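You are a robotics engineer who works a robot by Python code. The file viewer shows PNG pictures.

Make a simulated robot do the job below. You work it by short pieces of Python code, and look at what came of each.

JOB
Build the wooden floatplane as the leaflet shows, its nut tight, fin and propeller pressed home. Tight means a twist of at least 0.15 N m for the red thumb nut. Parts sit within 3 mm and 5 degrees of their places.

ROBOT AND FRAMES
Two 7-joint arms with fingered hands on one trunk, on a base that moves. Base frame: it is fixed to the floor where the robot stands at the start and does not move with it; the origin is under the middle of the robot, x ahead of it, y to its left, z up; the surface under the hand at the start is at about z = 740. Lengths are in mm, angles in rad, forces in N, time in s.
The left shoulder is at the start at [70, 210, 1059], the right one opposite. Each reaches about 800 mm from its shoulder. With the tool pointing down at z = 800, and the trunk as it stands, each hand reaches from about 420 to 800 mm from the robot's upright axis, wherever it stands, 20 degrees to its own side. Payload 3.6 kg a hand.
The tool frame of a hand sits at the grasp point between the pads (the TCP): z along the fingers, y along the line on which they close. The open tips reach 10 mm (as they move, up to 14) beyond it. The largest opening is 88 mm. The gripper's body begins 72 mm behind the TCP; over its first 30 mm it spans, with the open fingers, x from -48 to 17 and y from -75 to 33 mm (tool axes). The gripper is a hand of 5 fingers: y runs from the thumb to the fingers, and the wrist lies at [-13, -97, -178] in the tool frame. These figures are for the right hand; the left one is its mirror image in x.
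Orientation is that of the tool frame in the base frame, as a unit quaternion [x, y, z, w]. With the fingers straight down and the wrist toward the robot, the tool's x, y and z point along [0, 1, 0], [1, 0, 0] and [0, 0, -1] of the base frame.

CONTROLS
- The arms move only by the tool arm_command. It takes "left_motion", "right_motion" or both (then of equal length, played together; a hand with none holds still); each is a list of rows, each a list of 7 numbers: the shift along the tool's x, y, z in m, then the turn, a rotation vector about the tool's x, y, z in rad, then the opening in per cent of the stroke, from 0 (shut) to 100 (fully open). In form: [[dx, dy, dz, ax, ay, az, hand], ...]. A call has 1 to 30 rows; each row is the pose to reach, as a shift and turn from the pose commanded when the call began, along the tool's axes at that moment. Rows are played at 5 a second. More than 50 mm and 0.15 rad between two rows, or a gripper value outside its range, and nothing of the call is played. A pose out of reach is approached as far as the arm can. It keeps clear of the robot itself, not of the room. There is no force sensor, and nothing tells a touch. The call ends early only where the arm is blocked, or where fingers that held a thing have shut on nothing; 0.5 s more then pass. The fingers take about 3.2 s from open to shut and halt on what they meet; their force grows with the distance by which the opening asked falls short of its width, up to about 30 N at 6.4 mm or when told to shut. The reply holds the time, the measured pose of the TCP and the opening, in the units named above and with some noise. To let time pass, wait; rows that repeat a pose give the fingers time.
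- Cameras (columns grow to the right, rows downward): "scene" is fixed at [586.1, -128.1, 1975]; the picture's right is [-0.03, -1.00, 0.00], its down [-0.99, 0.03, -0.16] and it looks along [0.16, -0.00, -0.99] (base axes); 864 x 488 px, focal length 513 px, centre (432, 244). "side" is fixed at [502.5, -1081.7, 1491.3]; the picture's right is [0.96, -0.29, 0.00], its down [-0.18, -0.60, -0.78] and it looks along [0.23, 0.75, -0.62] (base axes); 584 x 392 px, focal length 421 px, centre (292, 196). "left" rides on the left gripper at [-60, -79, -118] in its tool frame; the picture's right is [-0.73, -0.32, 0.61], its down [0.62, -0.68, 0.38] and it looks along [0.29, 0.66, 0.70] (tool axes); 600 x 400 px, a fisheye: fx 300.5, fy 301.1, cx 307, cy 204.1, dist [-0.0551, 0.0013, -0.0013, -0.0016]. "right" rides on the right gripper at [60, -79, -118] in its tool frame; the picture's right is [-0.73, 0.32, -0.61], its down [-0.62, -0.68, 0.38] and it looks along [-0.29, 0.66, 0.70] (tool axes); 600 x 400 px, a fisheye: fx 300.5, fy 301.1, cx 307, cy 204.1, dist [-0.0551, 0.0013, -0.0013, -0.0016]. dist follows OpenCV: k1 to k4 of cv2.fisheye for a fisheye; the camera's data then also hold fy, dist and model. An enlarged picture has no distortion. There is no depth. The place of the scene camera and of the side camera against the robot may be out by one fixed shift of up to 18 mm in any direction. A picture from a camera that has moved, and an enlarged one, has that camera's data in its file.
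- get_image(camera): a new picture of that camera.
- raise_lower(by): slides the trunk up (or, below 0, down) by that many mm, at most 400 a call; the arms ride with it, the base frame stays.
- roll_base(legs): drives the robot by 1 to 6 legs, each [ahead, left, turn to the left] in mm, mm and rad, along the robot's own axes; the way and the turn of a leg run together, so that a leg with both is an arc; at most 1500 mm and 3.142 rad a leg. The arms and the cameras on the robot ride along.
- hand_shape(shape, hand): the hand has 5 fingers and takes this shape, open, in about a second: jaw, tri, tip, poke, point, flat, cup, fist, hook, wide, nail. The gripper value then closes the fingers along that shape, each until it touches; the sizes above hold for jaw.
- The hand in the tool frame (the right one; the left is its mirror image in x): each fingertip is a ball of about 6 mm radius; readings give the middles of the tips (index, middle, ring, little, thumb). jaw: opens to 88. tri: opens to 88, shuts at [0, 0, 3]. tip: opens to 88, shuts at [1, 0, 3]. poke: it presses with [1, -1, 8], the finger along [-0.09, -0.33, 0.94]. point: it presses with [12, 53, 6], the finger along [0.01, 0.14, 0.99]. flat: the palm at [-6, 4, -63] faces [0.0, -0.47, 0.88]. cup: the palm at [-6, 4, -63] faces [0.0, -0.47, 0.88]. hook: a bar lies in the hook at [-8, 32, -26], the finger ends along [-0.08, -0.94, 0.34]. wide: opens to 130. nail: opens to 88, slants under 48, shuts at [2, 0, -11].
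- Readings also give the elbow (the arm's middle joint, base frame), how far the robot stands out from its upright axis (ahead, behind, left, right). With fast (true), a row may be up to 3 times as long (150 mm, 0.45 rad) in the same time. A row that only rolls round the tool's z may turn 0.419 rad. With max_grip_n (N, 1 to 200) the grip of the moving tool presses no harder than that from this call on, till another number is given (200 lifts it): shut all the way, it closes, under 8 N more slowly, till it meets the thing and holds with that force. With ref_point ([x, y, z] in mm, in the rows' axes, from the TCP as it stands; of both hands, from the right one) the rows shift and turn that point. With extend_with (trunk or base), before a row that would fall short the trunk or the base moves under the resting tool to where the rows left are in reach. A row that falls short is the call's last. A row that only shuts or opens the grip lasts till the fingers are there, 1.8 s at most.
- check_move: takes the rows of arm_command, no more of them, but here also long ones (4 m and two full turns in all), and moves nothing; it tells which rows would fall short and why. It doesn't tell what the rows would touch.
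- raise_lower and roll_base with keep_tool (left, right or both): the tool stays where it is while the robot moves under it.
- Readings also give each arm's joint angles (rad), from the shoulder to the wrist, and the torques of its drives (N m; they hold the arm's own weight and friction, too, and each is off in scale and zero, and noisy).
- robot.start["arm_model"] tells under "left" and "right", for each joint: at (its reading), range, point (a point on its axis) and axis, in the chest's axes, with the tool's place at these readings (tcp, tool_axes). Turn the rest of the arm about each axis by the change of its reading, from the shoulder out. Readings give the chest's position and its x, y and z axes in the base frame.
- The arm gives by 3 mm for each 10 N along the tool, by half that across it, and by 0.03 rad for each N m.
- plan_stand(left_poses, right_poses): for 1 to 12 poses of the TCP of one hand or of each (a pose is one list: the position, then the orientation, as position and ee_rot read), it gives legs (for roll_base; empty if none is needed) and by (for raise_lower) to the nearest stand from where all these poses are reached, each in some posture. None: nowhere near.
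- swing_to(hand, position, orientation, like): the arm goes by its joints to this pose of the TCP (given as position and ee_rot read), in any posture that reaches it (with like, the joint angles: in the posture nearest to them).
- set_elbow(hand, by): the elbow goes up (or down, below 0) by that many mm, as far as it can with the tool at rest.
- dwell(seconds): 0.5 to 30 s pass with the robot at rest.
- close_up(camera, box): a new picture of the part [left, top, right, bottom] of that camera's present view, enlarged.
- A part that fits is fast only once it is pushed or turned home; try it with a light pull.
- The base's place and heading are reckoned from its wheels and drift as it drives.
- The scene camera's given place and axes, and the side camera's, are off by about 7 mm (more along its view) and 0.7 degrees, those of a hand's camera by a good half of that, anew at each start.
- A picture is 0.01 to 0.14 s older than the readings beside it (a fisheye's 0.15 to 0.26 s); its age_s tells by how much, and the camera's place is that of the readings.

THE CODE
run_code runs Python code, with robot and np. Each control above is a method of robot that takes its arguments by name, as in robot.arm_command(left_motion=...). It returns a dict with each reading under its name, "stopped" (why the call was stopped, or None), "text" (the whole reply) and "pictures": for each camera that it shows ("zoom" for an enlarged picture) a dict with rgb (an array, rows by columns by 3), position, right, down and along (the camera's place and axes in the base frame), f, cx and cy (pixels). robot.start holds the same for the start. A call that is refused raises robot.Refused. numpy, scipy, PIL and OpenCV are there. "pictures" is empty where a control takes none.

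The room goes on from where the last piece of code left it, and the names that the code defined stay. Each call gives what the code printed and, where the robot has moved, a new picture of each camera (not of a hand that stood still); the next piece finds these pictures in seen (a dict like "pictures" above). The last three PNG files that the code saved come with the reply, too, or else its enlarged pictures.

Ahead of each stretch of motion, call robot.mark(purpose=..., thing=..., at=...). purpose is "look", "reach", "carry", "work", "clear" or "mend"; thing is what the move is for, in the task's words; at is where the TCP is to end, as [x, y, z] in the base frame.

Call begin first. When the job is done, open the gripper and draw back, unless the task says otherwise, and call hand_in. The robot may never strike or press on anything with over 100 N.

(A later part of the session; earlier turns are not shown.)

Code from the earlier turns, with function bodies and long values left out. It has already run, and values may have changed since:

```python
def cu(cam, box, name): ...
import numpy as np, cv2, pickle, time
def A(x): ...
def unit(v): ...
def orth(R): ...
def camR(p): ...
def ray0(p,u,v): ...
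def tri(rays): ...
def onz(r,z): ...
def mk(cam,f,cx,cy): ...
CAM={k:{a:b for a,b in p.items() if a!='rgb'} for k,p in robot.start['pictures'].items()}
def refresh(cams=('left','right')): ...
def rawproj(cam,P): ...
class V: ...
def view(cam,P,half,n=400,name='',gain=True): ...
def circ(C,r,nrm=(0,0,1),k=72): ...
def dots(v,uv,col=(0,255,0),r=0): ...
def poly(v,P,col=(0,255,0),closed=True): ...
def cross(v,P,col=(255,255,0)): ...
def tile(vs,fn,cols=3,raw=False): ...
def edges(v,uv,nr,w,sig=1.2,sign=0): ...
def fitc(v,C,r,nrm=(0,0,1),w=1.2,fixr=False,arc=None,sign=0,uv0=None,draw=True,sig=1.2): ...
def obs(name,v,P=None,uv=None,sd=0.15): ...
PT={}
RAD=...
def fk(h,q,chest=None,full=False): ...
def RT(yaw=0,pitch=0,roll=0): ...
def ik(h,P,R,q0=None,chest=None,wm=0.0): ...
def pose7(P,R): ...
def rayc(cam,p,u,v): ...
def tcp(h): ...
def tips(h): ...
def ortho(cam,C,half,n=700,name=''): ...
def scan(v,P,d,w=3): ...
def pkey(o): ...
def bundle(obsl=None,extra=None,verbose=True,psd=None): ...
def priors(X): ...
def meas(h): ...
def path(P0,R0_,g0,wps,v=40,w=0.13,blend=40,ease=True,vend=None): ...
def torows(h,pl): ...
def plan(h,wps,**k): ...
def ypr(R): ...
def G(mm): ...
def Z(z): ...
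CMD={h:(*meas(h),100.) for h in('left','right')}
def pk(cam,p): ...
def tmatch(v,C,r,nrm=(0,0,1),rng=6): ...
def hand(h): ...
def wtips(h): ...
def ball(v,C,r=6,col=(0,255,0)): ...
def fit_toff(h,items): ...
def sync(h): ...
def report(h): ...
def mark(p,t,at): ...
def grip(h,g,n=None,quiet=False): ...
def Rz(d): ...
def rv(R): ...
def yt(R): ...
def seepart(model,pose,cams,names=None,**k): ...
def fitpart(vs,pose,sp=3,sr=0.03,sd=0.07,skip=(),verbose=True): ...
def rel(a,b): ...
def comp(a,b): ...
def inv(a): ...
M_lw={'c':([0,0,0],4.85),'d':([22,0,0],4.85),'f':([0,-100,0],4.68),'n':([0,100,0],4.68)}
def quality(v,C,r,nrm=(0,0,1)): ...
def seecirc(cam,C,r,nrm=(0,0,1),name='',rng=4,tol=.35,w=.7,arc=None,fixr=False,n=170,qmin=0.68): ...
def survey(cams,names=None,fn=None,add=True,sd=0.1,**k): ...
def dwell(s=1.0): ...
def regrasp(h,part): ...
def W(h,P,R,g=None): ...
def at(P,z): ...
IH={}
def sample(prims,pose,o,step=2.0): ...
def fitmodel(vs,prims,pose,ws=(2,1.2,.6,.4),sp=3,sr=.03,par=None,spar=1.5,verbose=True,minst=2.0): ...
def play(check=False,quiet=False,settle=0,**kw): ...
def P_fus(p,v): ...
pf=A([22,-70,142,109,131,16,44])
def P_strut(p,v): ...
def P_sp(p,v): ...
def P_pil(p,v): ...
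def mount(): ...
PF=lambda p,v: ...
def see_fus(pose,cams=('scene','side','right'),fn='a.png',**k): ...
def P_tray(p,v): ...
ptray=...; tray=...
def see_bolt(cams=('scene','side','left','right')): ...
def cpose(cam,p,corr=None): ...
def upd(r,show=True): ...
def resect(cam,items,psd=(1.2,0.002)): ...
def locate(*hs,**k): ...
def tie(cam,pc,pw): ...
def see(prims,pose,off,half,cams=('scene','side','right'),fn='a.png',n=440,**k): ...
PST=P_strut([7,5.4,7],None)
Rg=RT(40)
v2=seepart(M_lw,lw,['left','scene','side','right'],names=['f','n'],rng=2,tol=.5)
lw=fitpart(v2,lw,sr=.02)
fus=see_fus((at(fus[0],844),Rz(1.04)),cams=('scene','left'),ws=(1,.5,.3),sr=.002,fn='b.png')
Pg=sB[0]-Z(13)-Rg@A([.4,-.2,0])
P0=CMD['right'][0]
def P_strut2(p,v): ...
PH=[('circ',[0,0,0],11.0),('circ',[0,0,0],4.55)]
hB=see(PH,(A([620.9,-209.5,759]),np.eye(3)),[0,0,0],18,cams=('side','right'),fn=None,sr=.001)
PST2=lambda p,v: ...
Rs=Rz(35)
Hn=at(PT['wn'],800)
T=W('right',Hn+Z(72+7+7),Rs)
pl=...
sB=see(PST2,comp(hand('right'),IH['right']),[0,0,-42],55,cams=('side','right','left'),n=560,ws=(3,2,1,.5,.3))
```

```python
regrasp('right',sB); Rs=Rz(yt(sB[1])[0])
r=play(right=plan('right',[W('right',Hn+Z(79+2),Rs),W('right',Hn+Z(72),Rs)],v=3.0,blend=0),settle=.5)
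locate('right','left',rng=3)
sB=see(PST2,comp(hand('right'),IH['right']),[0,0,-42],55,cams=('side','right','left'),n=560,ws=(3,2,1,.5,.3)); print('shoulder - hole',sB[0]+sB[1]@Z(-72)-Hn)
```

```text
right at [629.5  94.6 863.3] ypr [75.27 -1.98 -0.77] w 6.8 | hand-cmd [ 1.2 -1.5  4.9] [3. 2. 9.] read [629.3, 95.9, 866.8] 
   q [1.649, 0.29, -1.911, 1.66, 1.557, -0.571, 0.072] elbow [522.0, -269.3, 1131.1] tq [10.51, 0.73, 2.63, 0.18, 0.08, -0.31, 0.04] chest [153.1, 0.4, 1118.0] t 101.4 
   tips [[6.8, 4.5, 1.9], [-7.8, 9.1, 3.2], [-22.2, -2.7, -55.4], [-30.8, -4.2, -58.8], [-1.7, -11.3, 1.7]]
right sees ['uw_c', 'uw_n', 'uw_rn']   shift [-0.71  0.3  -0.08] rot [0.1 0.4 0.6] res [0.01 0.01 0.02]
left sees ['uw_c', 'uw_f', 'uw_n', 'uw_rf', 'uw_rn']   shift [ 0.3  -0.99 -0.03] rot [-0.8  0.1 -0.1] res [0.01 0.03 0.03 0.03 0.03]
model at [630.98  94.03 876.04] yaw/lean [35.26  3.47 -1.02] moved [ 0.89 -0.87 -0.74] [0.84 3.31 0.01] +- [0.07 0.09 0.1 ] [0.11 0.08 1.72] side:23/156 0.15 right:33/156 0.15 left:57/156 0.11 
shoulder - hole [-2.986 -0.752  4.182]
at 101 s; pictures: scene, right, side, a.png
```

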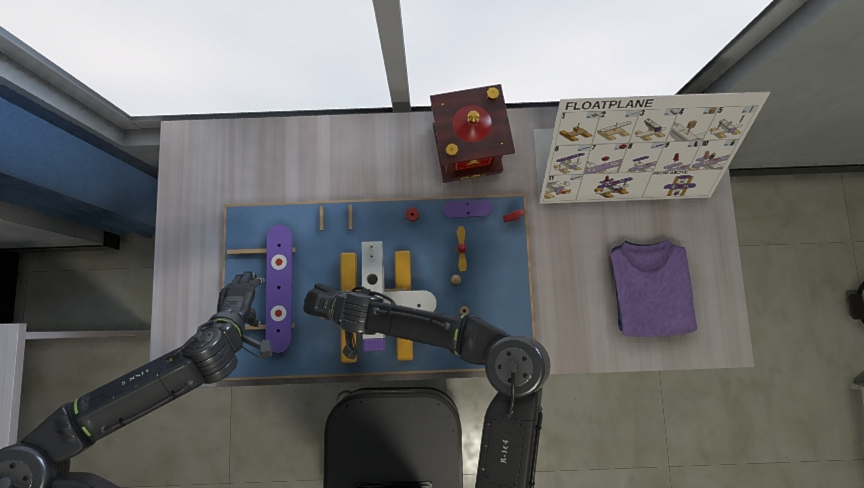

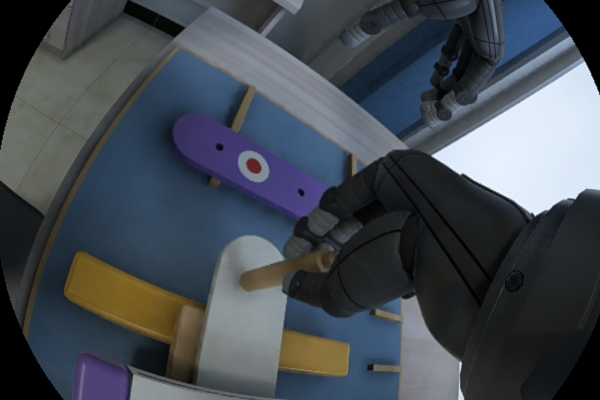

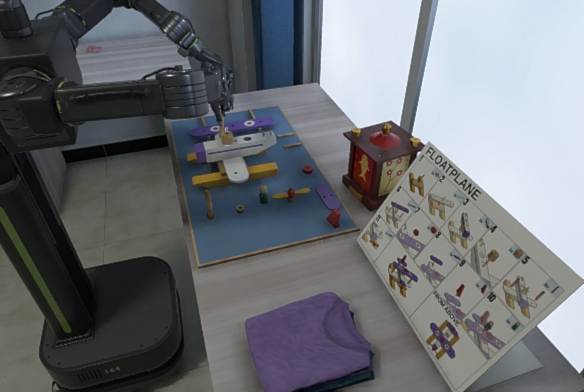

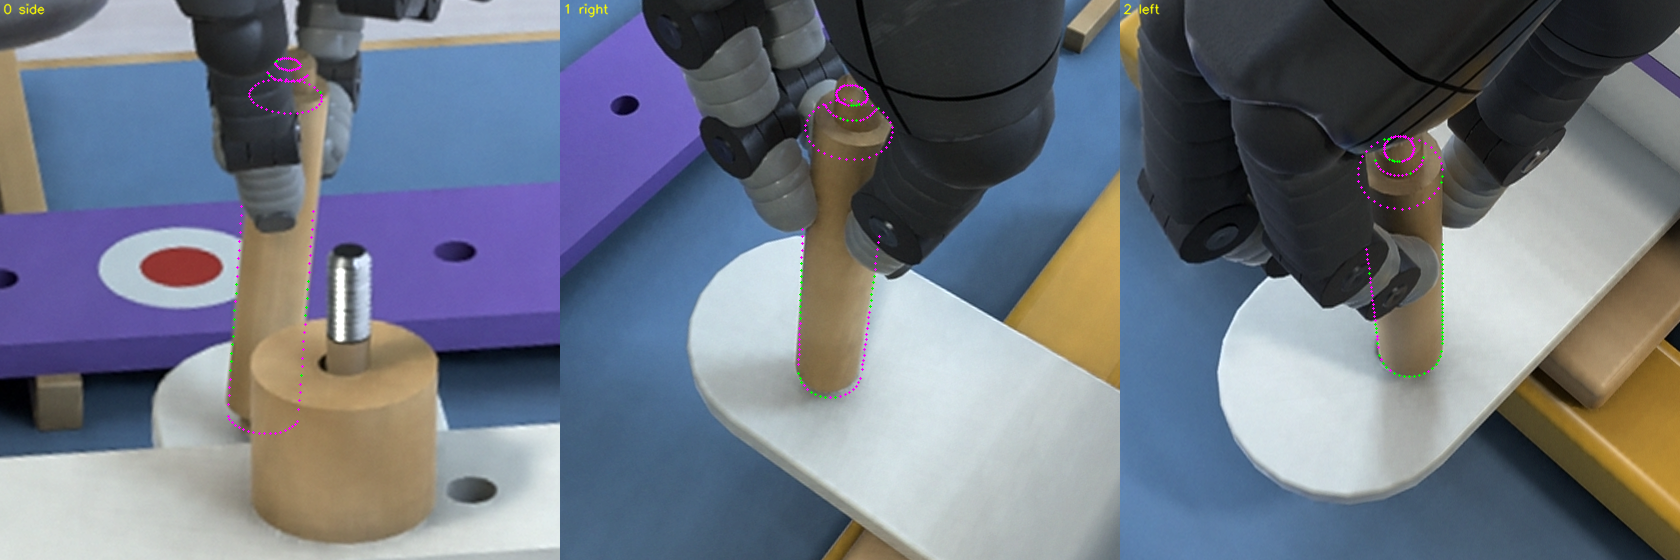

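```python
sB=see(PST2,(sB[0]+[0.8,-.5,2.8],sB[1]),[0,0,-42],55,cams=('side','right','left'),n=560,ws=(2,1.5,1,.5,.3),sr=.1); print('tip - hole',sB[0]+sB[1]@Z(-79)-Hn)
print(rel(hand('right'),sB)[0],IH['right'][0])
v2=seepart(M_lw,lw,['scene','side'],names=['f'],rng=2,tol=.5)+see_bolt(); print([v.C for v in v2 if v.ok],PT['wf'])
vs=[view(c,Hn+Z(4),16,500) for c in('side','right','left')]
for v in vs: poly(v,circ(PT['wn'],4.7))
tile(vs,'b.png')
```

```text
model at [632.21  93.28 878.55] yaw/lean [35.29  4.75 -1.92] moved [ 0.43 -0.24 -0.28] [ 0.9   1.28 -0.03] +- [0.05 0.06 0.05] [0.42 0.16 5.71] side:64/156 0.14 right:78/156 0.10 left:49/156 0.12 
tip - hole [-3.941 -0.124 -0.129]
[ -4.063  -0.239 -15.321] [ -1.573   0.715 -13.546]
bolt [('side', array([631.99,  -4.05, 895.42]))]
[array([ 632.736, -104.065,  799.498]), array([ 633.08 , -103.936,  799.498]), array([631.987,  -4.053, 895.42 ])] [ 632.887 -103.916  799.498]
at 101 s; pictures: a.png, b.png
```

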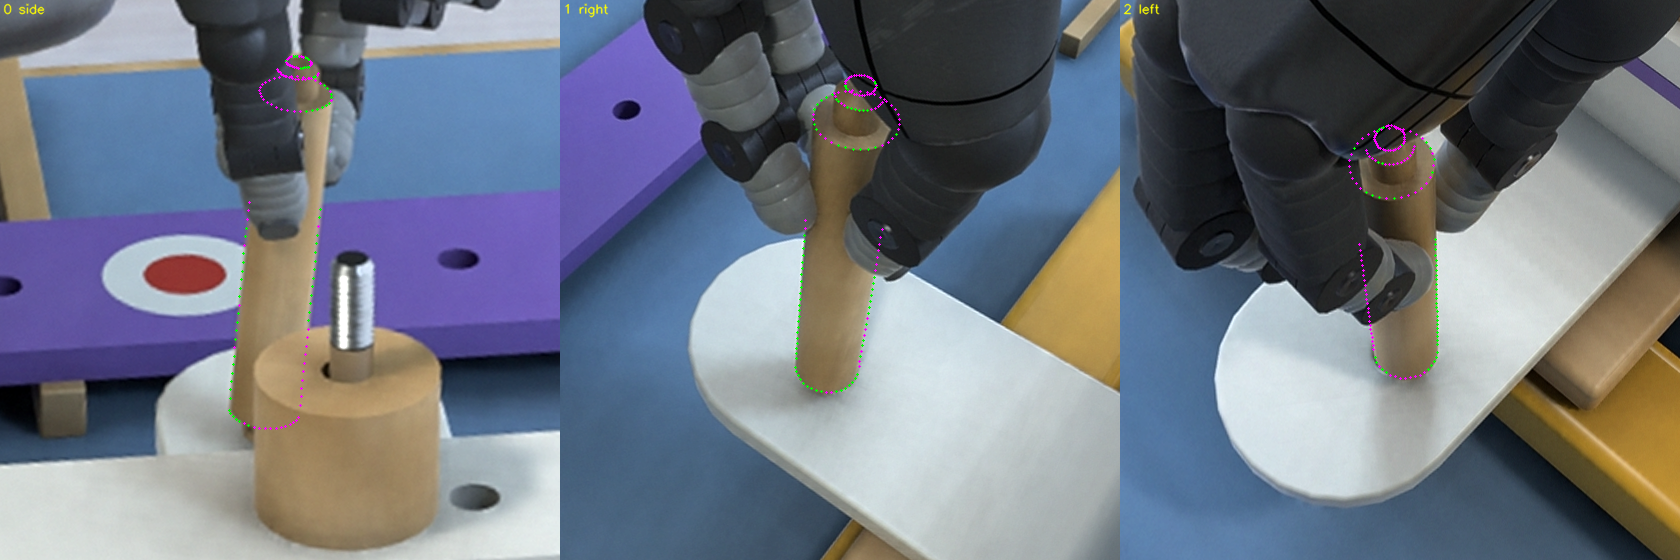

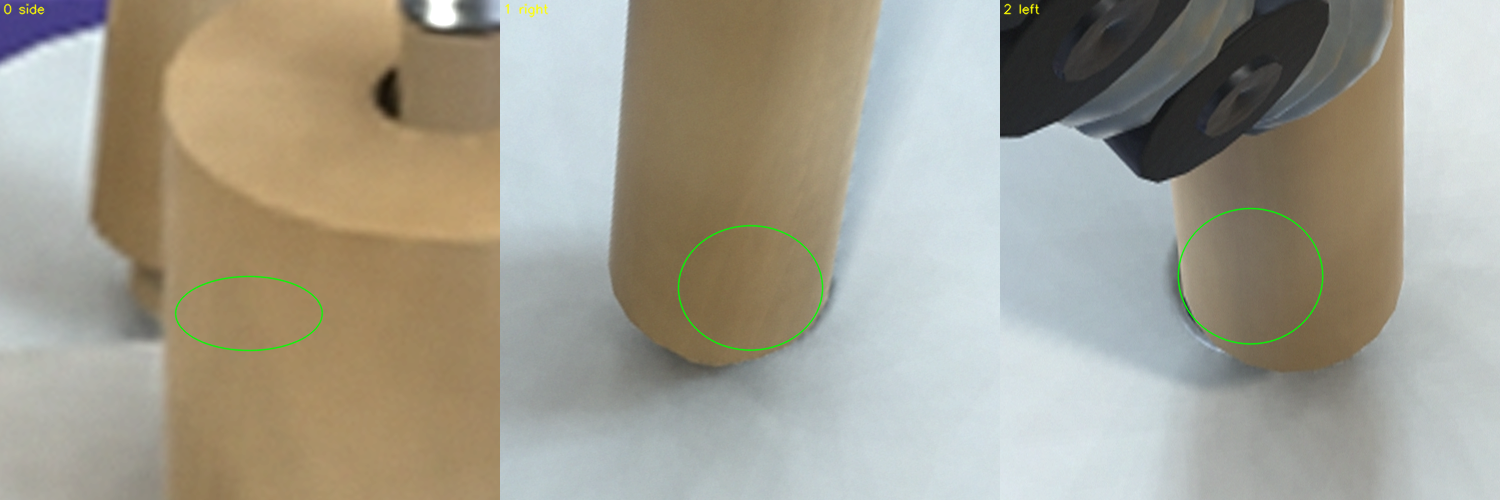

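```python
mark('mend','strut',Hn+Z(59))
old=CMD['right']; IH['right']=rel(hand('right'),sB)
T=W('right',Hn+Z(79+2.5),Rs); print(T[0]-old[0],rv(T[1]@old[1].T))
r=play(right=plan('right',[(old[0]+Z(7),None,None),T],v=[5,1.5],w=0.03,blend=0,ease=False),settle=.8,max_grip_n=7)
locate('right','left',rng=3)
sB=see(PST2,comp(hand('right'),IH['right']),[0,0,-42],55,cams=('side','right','left'),n=560,ws=(3,2,1.5,1,.5,.3),sr=.06); print('tip - hole',sB[0]+sB[1]@Z(-79)-Hn, rel(hand('right'),sB)[0])
```

```text
[-0.869  1.139  7.441] [-1.785 -4.576  0.017]
right at [630.5  95.8 865.7] ypr [75.03 -1.5  -5.7 ] w 5.9 | hand-cmd [ 3.1 -1.4 -0.1] [4. 2. 2.] read [630.8, 96.0, 868.5] 
   q [1.709, 0.267, -1.963, 1.714, 1.393, -0.553, 0.241] elbow [521.9, -263.4, 1149.0] tq [14.31, 1.39, 6.67, -0.54, -0.01, 0.54, 0.11] chest [153.1, 0.7, 1118.4] t 103.8 
   tips [[7.3, 6.5, 4.0], [-6.6, 9.3, 2.9], [-21.0, -3.8, -53.9], [-30.9, -5.2, -58.1], [-0.3, -11.1, 3.0]]
right sees ['uw_c', 'uw_n', 'uw_rn', 'wn']   shift [-1.68 -0.23 -0.06] rot [0.7 0.6 0.1] res [0.02 0.01 0.03 0.03]
left sees ['uw_c', 'uw_f', 'uw_n', 'uw_rf', 'uw_rn']   shift [ 0.3  -0.99 -0.07] rot [-0.8  0.1 -0.1] res [0.02 0.03 0.02 0.03 0.03]
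model at [629.15  95.14 880.02] yaw/lean [34.86 -4.14  1.55] moved [-1.87  0.72 -1.25] [-1.8  -4.28 -0.01] +- [0.08 0.11 0.09] [0.17 0.09 3.44] side:33/156 0.15 right:59/156 0.12 left:46/156 0.10 
tip - hole [ 5.265 -3.05   1.258] [ -1.962  -0.063 -14.264]
at 104 s; pictures: scene, right, side, a.png
```

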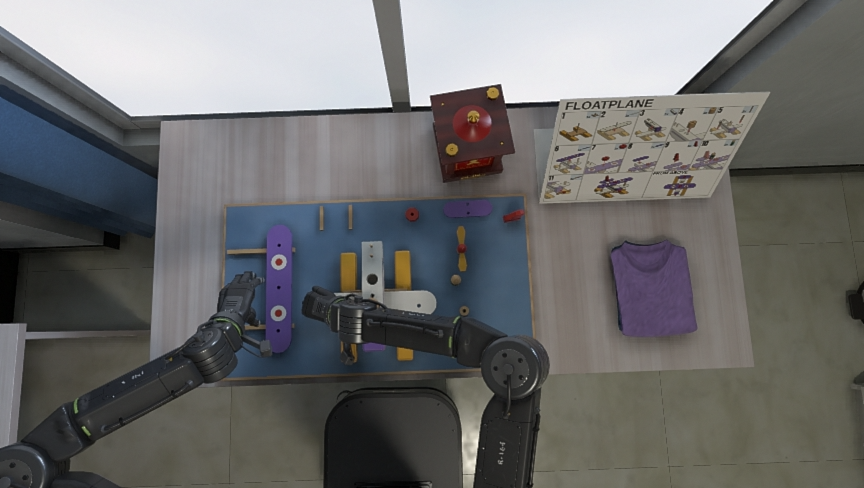

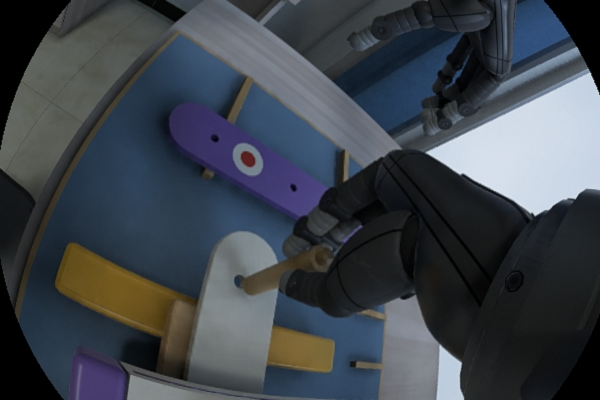

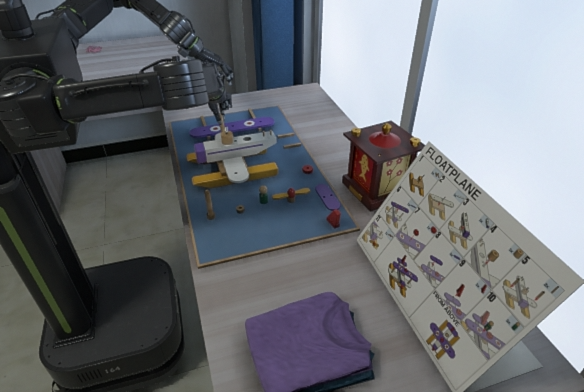

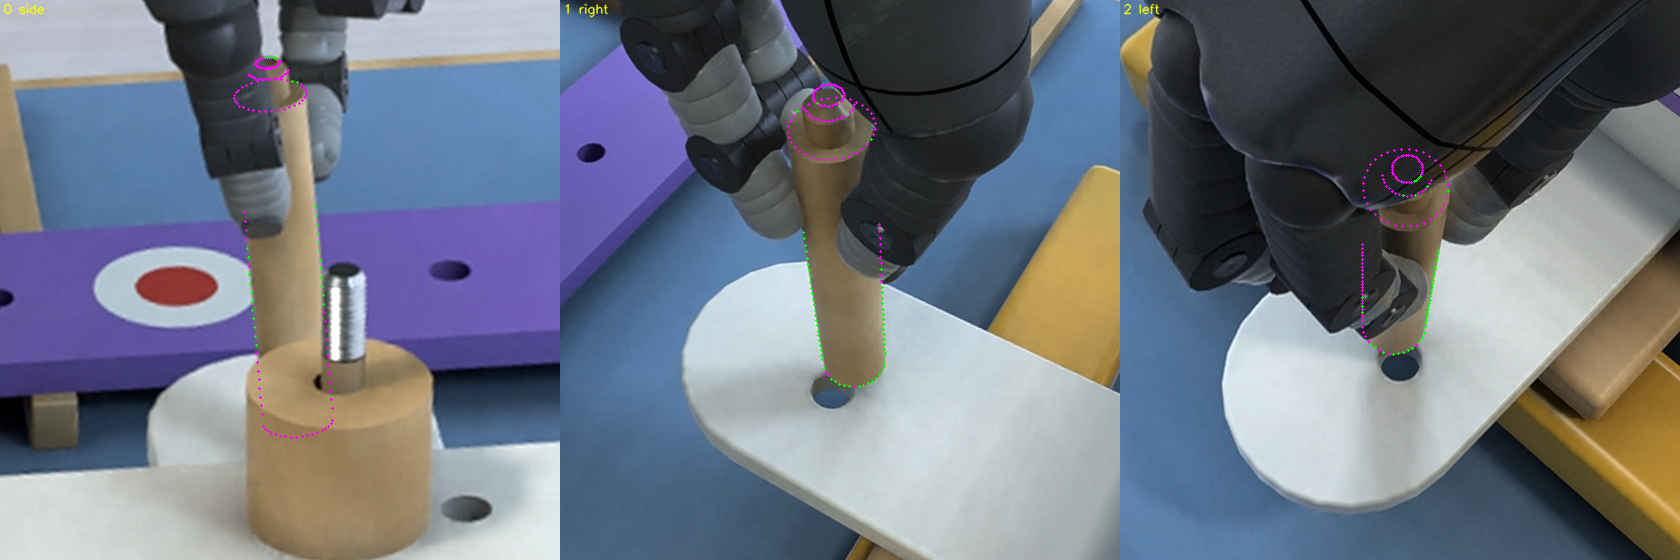

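```python
sB=see(PST2,(sB[0]+[0,0,.6],sB[1]),[0,0,-42],55,cams=('side','right','left'),n=560,ws=(1.5,1,.5,.3),sr=.06,fn='b.png'); print('tip - hole',sB[0]+sB[1]@Z(-79)-Hn, rel(hand('right'),sB)[0])
vs=[seecirc(c,PT['wn'],4.72,rng=1.5,n=400) for c in('right','left')]; print([v.C for v in vs],PT['wn']); tile(vs,'c.png')
```

```text
model at [628.65  95.3  879.58] yaw/lean [34.89 -4.7   1.71] moved [-0.5   0.16 -1.05] [-0.16 -0.56  0.  ] +- [0.06 0.05 0.07] [0.27 0.11 3.43] side:19/156 0.20 right:92/156 0.07 left:51/156 0.07 
tip - hole [ 5.535 -3.114  0.88 ] [ -1.394  -0.051 -13.872]
[array([629.244,  96.003, 799.345]), array([629.453,  96.068, 799.345])] [629.603  96.057 799.345]
at 104 s; pictures: b.png, c.png
```

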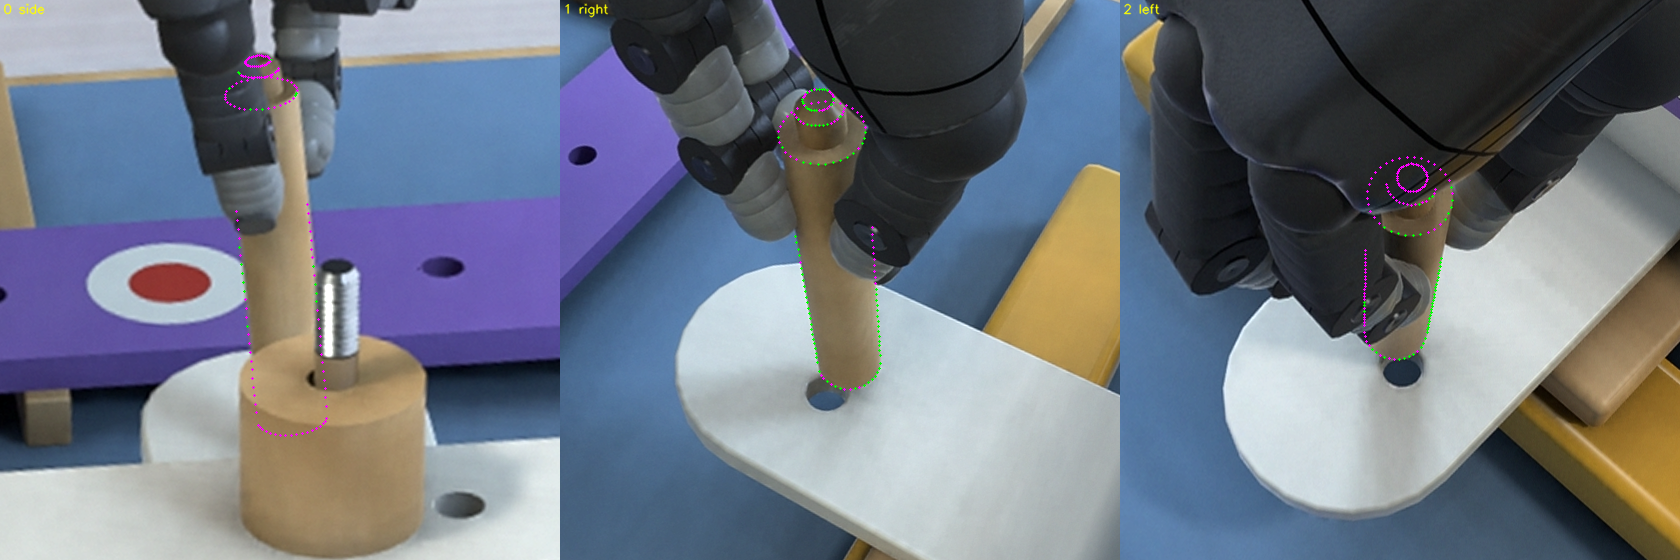

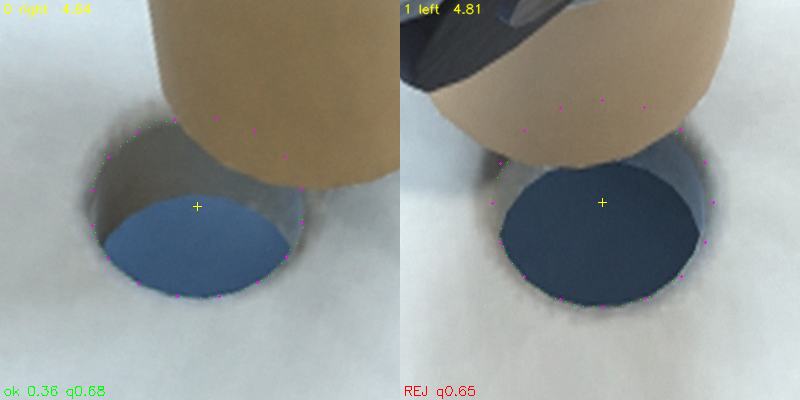

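```python
lib17=r'''
def xf(prims,pose):
    out=[]; p,R=pose
    for pr in prims:
        if pr[0] in('line','cyl'): out.append((pr[0],p+R@A(pr[1]),p+R@A(pr[2]))+tuple(pr[3:]))
        elif pr[0]=='circ': out.append(('circ',p+R@A(pr[1]),pr[2],R@A(pr[3] if len(pr)>3 and pr[3] is not None else [0,0,1]))+tuple(pr[4:]))
        else: out.append((pr[0],p+R@A(pr[1]))+tuple(pr[2:]))
    return out
STATIC={}
def locate2(cam,fn=None,ws=(2,1,.6,.4)):
    o,R=cpose(cam,CAM[cam]); s=1 if cam=='left' else -1
    dirs=[(.85*s,-.5),(.85*s,.5),(0.05*s,-.42),(0.05*s,.42),(-.6*s,.55)]
    vs=[view(cam,o+250*unit(R@A([a,b,1])),105,560) for a,b in dirs]
    pr=[q for pp,po in STATIC.values() for q in xf(pp,po)]+[('circ',PT[n],RAD[n]) for n in RAD]
    out=fitmodel(vs,xf(pr,(-o,np.eye(3))),(o,np.eye(3)),ws=ws,sp=1.2,sr=.003,verbose=False)
    tie(cam,out,(o,np.eye(3)))
    if fn: tile(vs,fn,3)
'''
exec(lib17)
class _v: cam='x'
STATIC['tray']=(P_tray(ptray,None),tray); STATIC['fus']=(P_fus(pf,_v)[:4]+P_fus(pf,_v)[5:9],fus)
STATIC['uw']=([('circ',PT['uw_rf']-Z(.2),18.),('circ',PT['uw_rn']-Z(.2),18.)],(np.zeros(3),np.eye(3)))
t=time.time(); locate2('right','b.png'); locate2('left'); print(time.time()-t)
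sB=see(PST2,sB,[0,0,-42],55,cams=('side','right','left'),n=560,ws=(1.5,1,.5,.3),sr=.06); print('tip - hole',sB[0]+sB[1]@Z(-79)-Hn, rel(hand('right'),sB)[0])
vs=[seecirc(c,PT['wn'],4.72,rng=1.5,n=400) for c in('right','left')]; print([v.C for v in vs],PT['wn'])
print({n:PT[n] for n in RAD})
```

```text
tie right [0.05 0.35 0.49] [-0.12  0.01  0.06]
tie left [ 0.08 -0.19  0.14] [ 0.03 -0.    0.02]
12.002431631088257
model at [628.59  95.49 880.02] yaw/lean [34.89 -4.74  1.79] moved [-0.06  0.19  0.45] [-0.09 -0.04 -0.01] +- [0.05 0.05 0.05] [0.29 0.12 3.42] side:37/156 0.14 right:92/156 0.08 left:49/156 0.05 
tip - hole [ 5.523 -3.037  1.332] [ -1.378  -0.105 -13.967]
[array([629.394,  96.206, 799.345]), array([629.664,  95.983, 799.345])] [629.603  96.057 799.345]
{'nut': array([853.412, -89.404, 761.841]), 'tp1': array([ 856.165, -225.053,  752.172]), 'tp2': array([ 878.118, -224.092,  752.18 ]), 'uw_c': array([681.743, 225.325, 767.032]), 'uw_f': array([781.761, 227.379, 767.022]), 'uw_n': array([581.722, 223.248, 767.099]), 'uw_rf': array([741.779, 226.51 , 767.269]), 'uw_rn': array([621.755, 224.069, 767.305]), 'wf': array([ 632.887, -103.916,  799.498]), 'wn': array([629.603,  96.057, 799.345]), 'cockpit': array([690.76 ,  -3.15 , 843.822]), 'hB': array([ 620.845, -209.226,  758.854])}
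at 104 s; pictures: b.png, a.png
```

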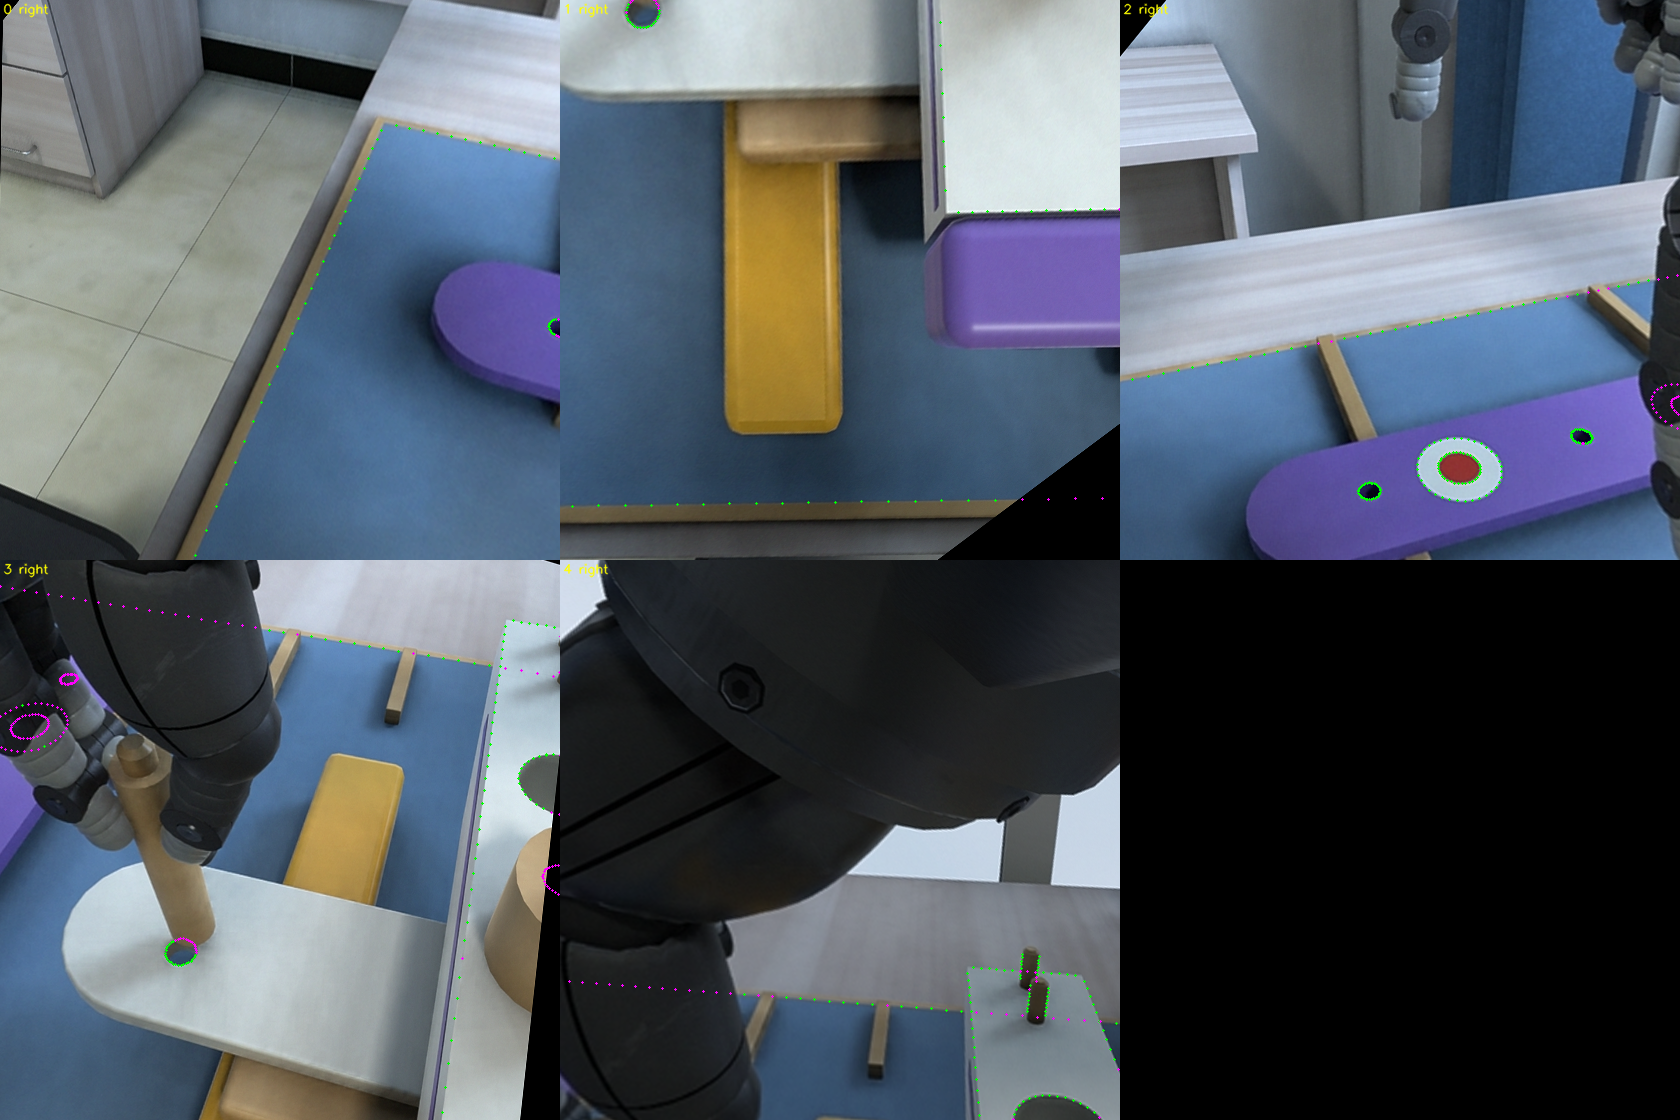

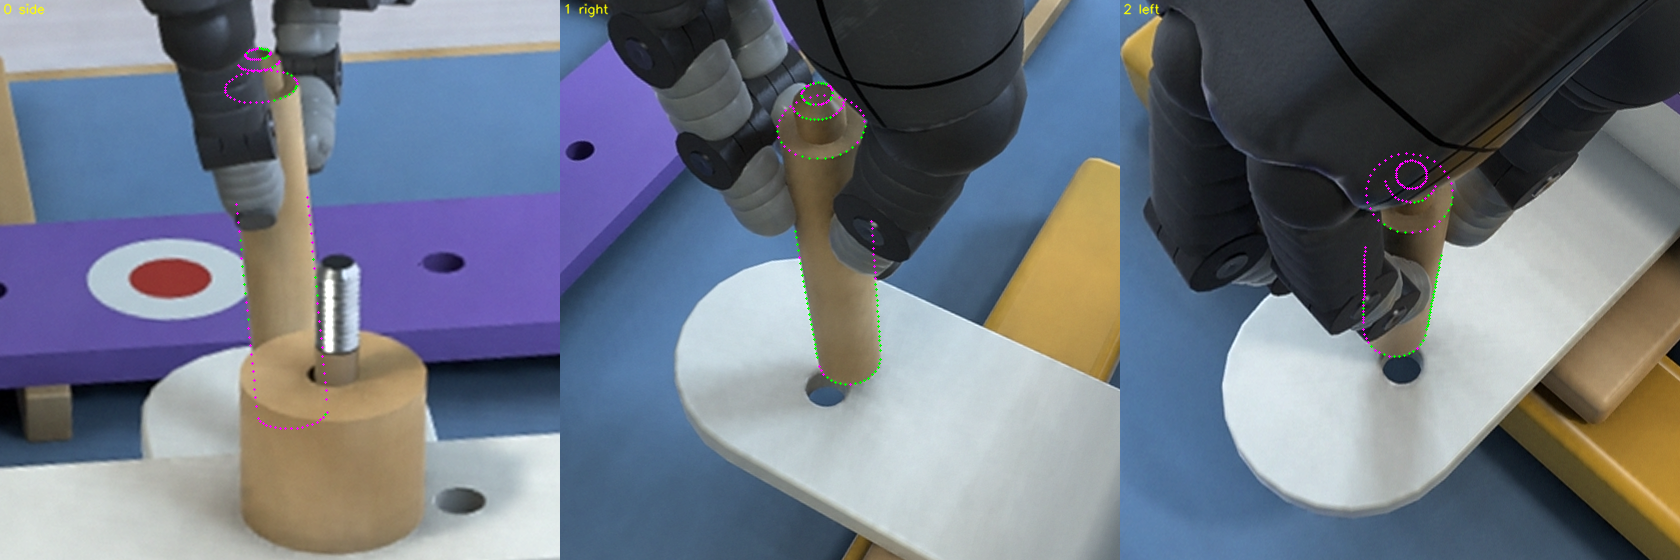

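```python
regrasp('right',sB)
r=play(right=plan('right',[W('right',Hn+Z(79+2.5),Rs)],v=2,w=0.025),settle=1)
def see_strut(H,cams=('side','right','left')):
    locate2('right')
    if 'left' in cams: locate2('left')
    s=see(PST2,comp(hand('right'),IH['right']),[0,0,-42],55,cams=cams,n=560,ws=(2.5,1.5,1,.7,.5,.3),sr=.06); print('tip - hole',s[0]+s[1]@Z(-79)-H,'in hand',rel(hand('right'),s)[0],rel(hand('right'),(s[0]+s[1]@Z(-79),s[1]))[0]); return s
sB=see_strut(Hn)
```

```text
right at [630.9  96.7 868.8] ypr [74.89 -1.65 -0.76] w 5.9 | hand-cmd [ 2.3 -0.3  1.3] [-5. -1.  1.] read [629.5, 97.7, 872.2] 
   q [1.674, 0.278, -1.92, 1.66, 1.571, -0.571, 0.089] elbow [521.4, -266.5, 1139.4] tq [14.72, 1.07, 6.75, -0.47, 0.07, 0.59, 0.09] chest [153.2, 0.7, 1118.4] t 106.2 
   tips [[7.3, 6.5, 4.0], [-6.6, 9.3, 2.9], [-21.0, -3.8, -53.9], [-30.9, -5.2, -58.1], [-0.3, -11.1, 3.0]]
tie right [-1.83  1.23 -0.5 ] [0.07 0.01 0.03]
tie left [ 0.51 -0.99  0.19] [-0.06  0.01  0.02]
model at [630.01  97.26 882.31] yaw/lean [34.75 -0.33  0.23] moved [-0.02 -0.01 -0.04] [ 0.   -0.28  0.  ] +- [0.04 0.03 0.05] [0.05 0.05 3.44] side:55/156 0.17 right:97/156 0.11 left:92/156 0.06 
tip - hole [0.863 0.882 3.311] in hand [ -1.363  -0.122 -13.931] [-0.874 -2.668 65.027]
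at 106 s; pictures: scene, right, side, a.png
```

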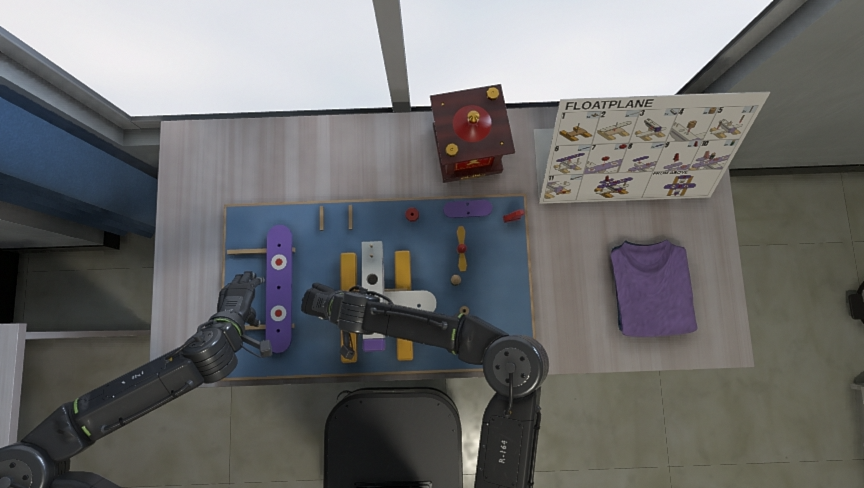

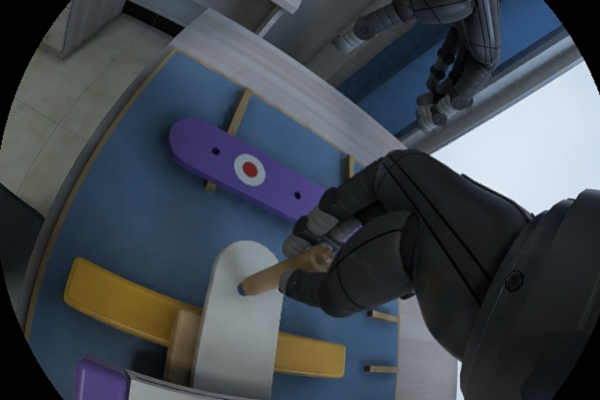

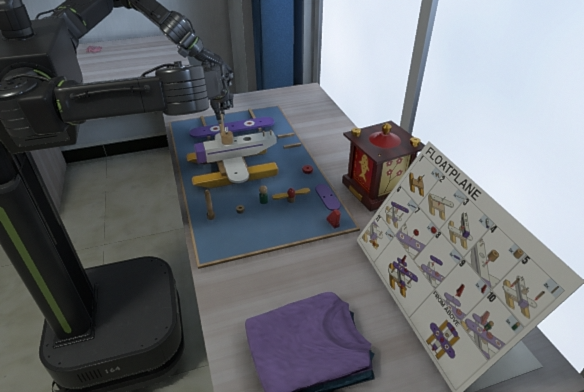

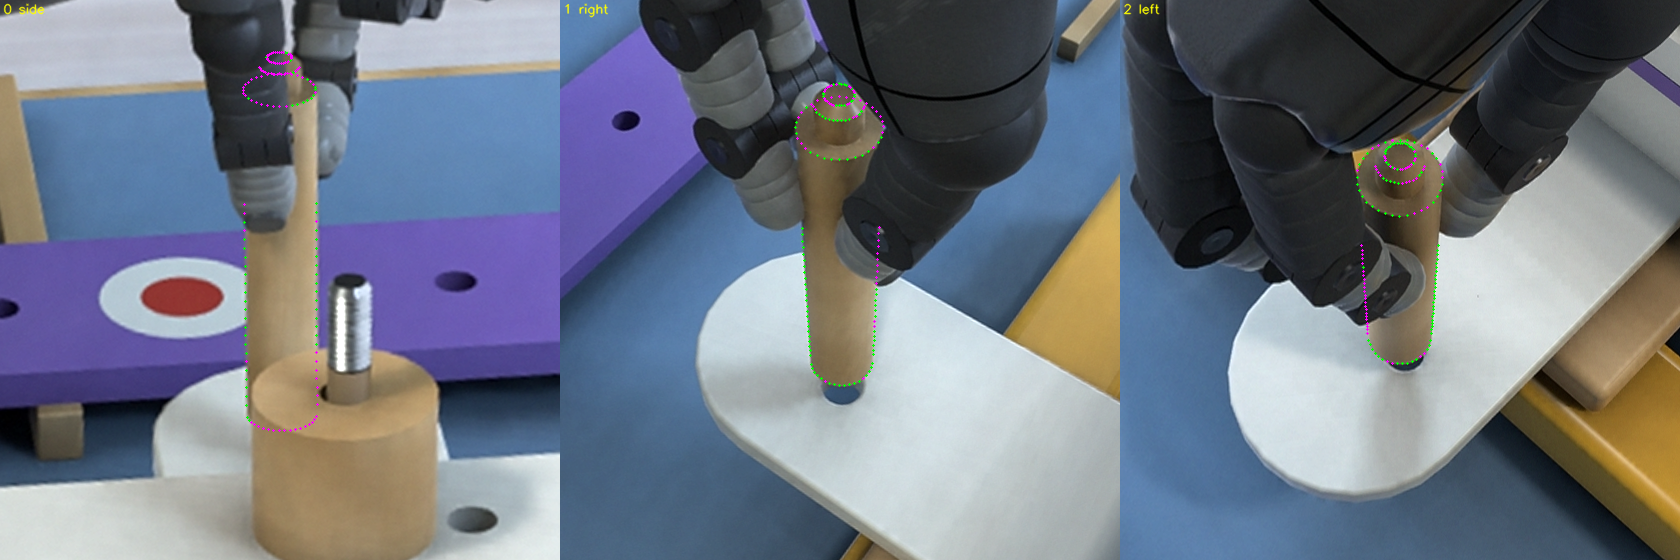

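```python
def nudge(h,d,v=2,settle=.5,**k):
    P,R,g=CMD[h]; return play(**{h:plan(h,[(P+A(d),None,None)],v=v,ease=False)},settle=settle,**k)
regrasp('right',sB)
nudge('right',[-.5,-.5,-2.6])
sB=see_strut(Hn)
```

```text
right at [627.7  97.1 864.1] ypr [74.85 -1.65 -0.77] w 5.9 | hand-cmd [-0.8 -0.5 -1.6] [-1. -0. -1.] read [628.6, 95.3, 867.4] 
   q [1.669, 0.279, -1.927, 1.667, 1.557, -0.564, 0.099] elbow [523.6, -266.9, 1138.4] tq [14.69, 0.71, 6.72, -0.43, 0.06, 0.57, 0.1] chest [153.2, 0.7, 1118.4] t 107.4 
   tips [[7.3, 6.5, 4.0], [-6.6, 9.3, 2.9], [-21.0, -3.8, -53.9], [-30.9, -5.2, -58.1], [-0.3, -11.1, 3.0]]
tie right [-0.25 -0.37  0.52] [0.06 0.03 0.06]
tie left [ 0.26 -1.08  0.09] [-0.03 -0.01  0.01]
model at [628.25  96.11 878.63] yaw/lean [34.73 -0.35  0.26] moved [-0.13 -0.01  0.04] [-0.03 -0.03 -0.  ] +- [0.04 0.03 0.05] [0.05 0.05 3.44] side:41/156 0.16 right:96/156 0.11 left:80/156 0.07 
tip - hole [-0.872 -0.306 -0.363] in hand [ -1.244  -0.165 -13.969] [-0.804 -2.734 64.988]
at 107 s; pictures: scene, right, side, a.png
```

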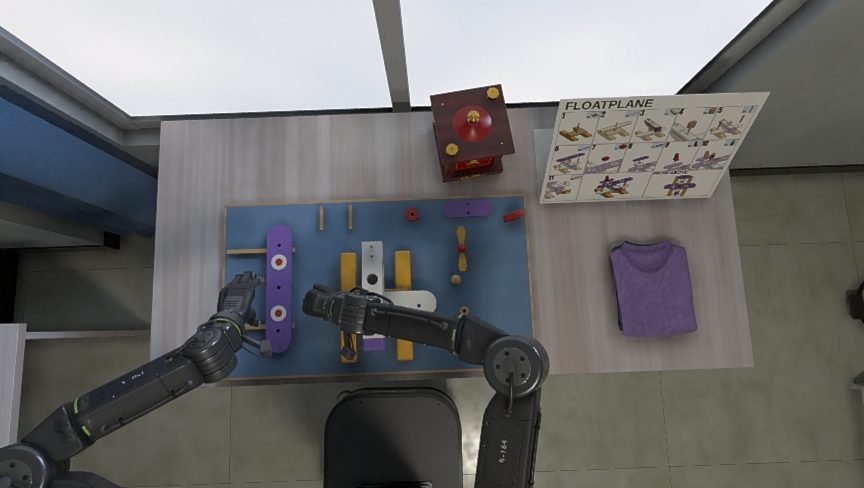

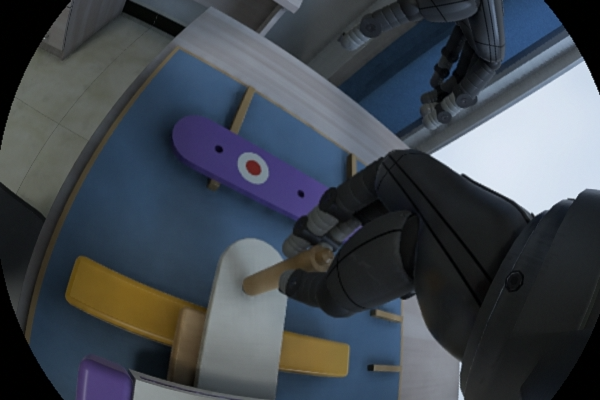

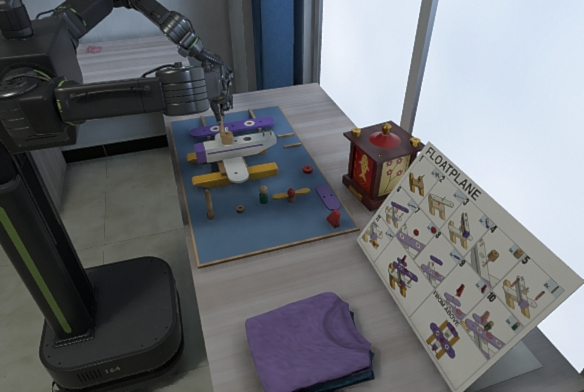

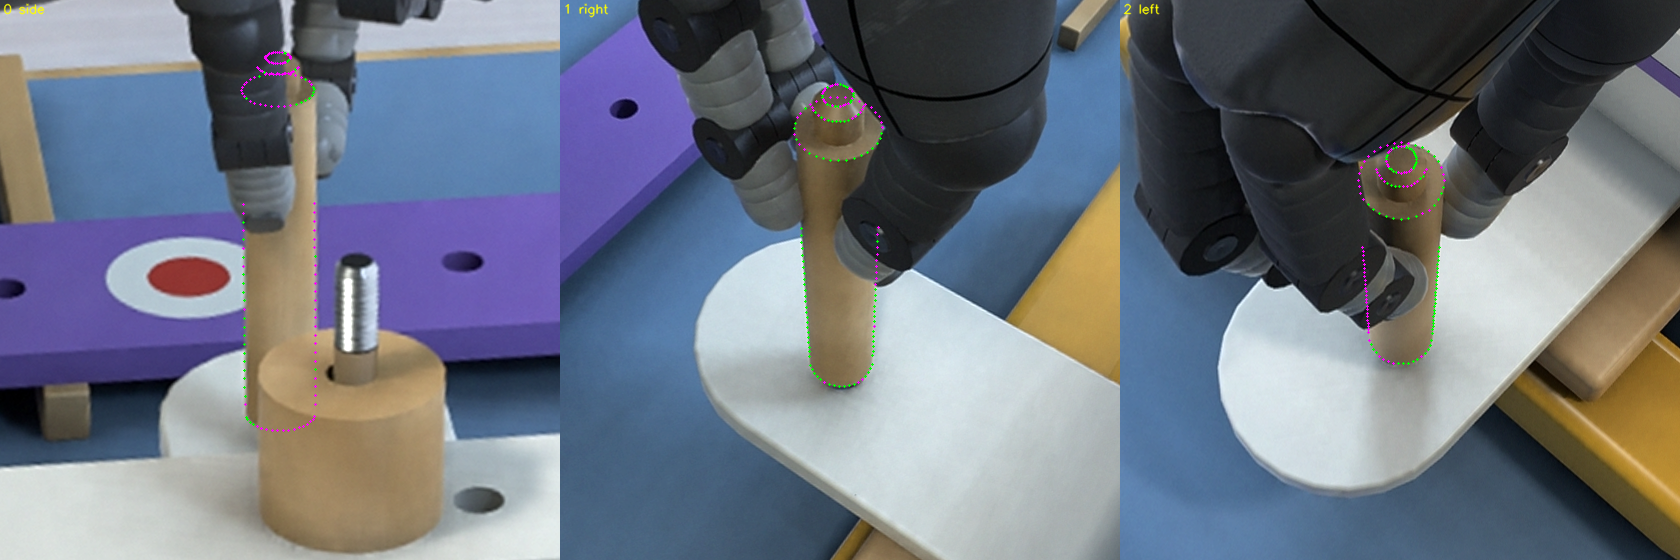

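```python
mark('carry','strut',Hn+Z(58))
regrasp('right',sB)
nudge('right',[.5,.15,-3.0],v=1.5)
sB=see_strut(Hn)
```

```text
right at [628.5  95.  861.8] ypr [74.89 -1.73 -0.76] w 5.9 | hand-cmd [ 0.7 -2.1  0.2] [ 0. -1. -0.] read [628.1, 95.9, 864.4] 
   q [1.663, 0.283, -1.929, 1.665, 1.552, -0.56, 0.096] elbow [522.1, -269.3, 1137.7] tq [14.77, 1.23, 6.6, -0.35, 0.06, 0.56, 0.1] chest [153.2, 0.7, 1118.4] t 108.9 
   tips [[7.3, 6.5, 4.0], [-6.6, 9.3, 2.9], [-21.0, -3.8, -53.9], [-30.9, -5.2, -58.1], [-0.3, -11.1, 3.0]]
tie right [-0.75  0.79 -0.01] [-0.    0.03  0.03]
tie left [ 0.21 -0.83  0.13] [-0.07 -0.01 -0.03]
model at [628.6   94.78 875.68] yaw/lean [34.74 -0.3  -0.57] moved [ 0.04 -0.23 -0.05] [0.82 0.06 0.  ] +- [0.04 0.03 0.05] [0.05 0.05 3.44] side:38/156 0.18 right:101/156 0.11 left:75/156 0.10 
tip - hole [-0.597 -0.497 -3.32 ] in hand [ -1.342  -0.376 -13.922] [-0.529 -1.878 65.06 ]
at 109 s; pictures: scene, side, a.png
```

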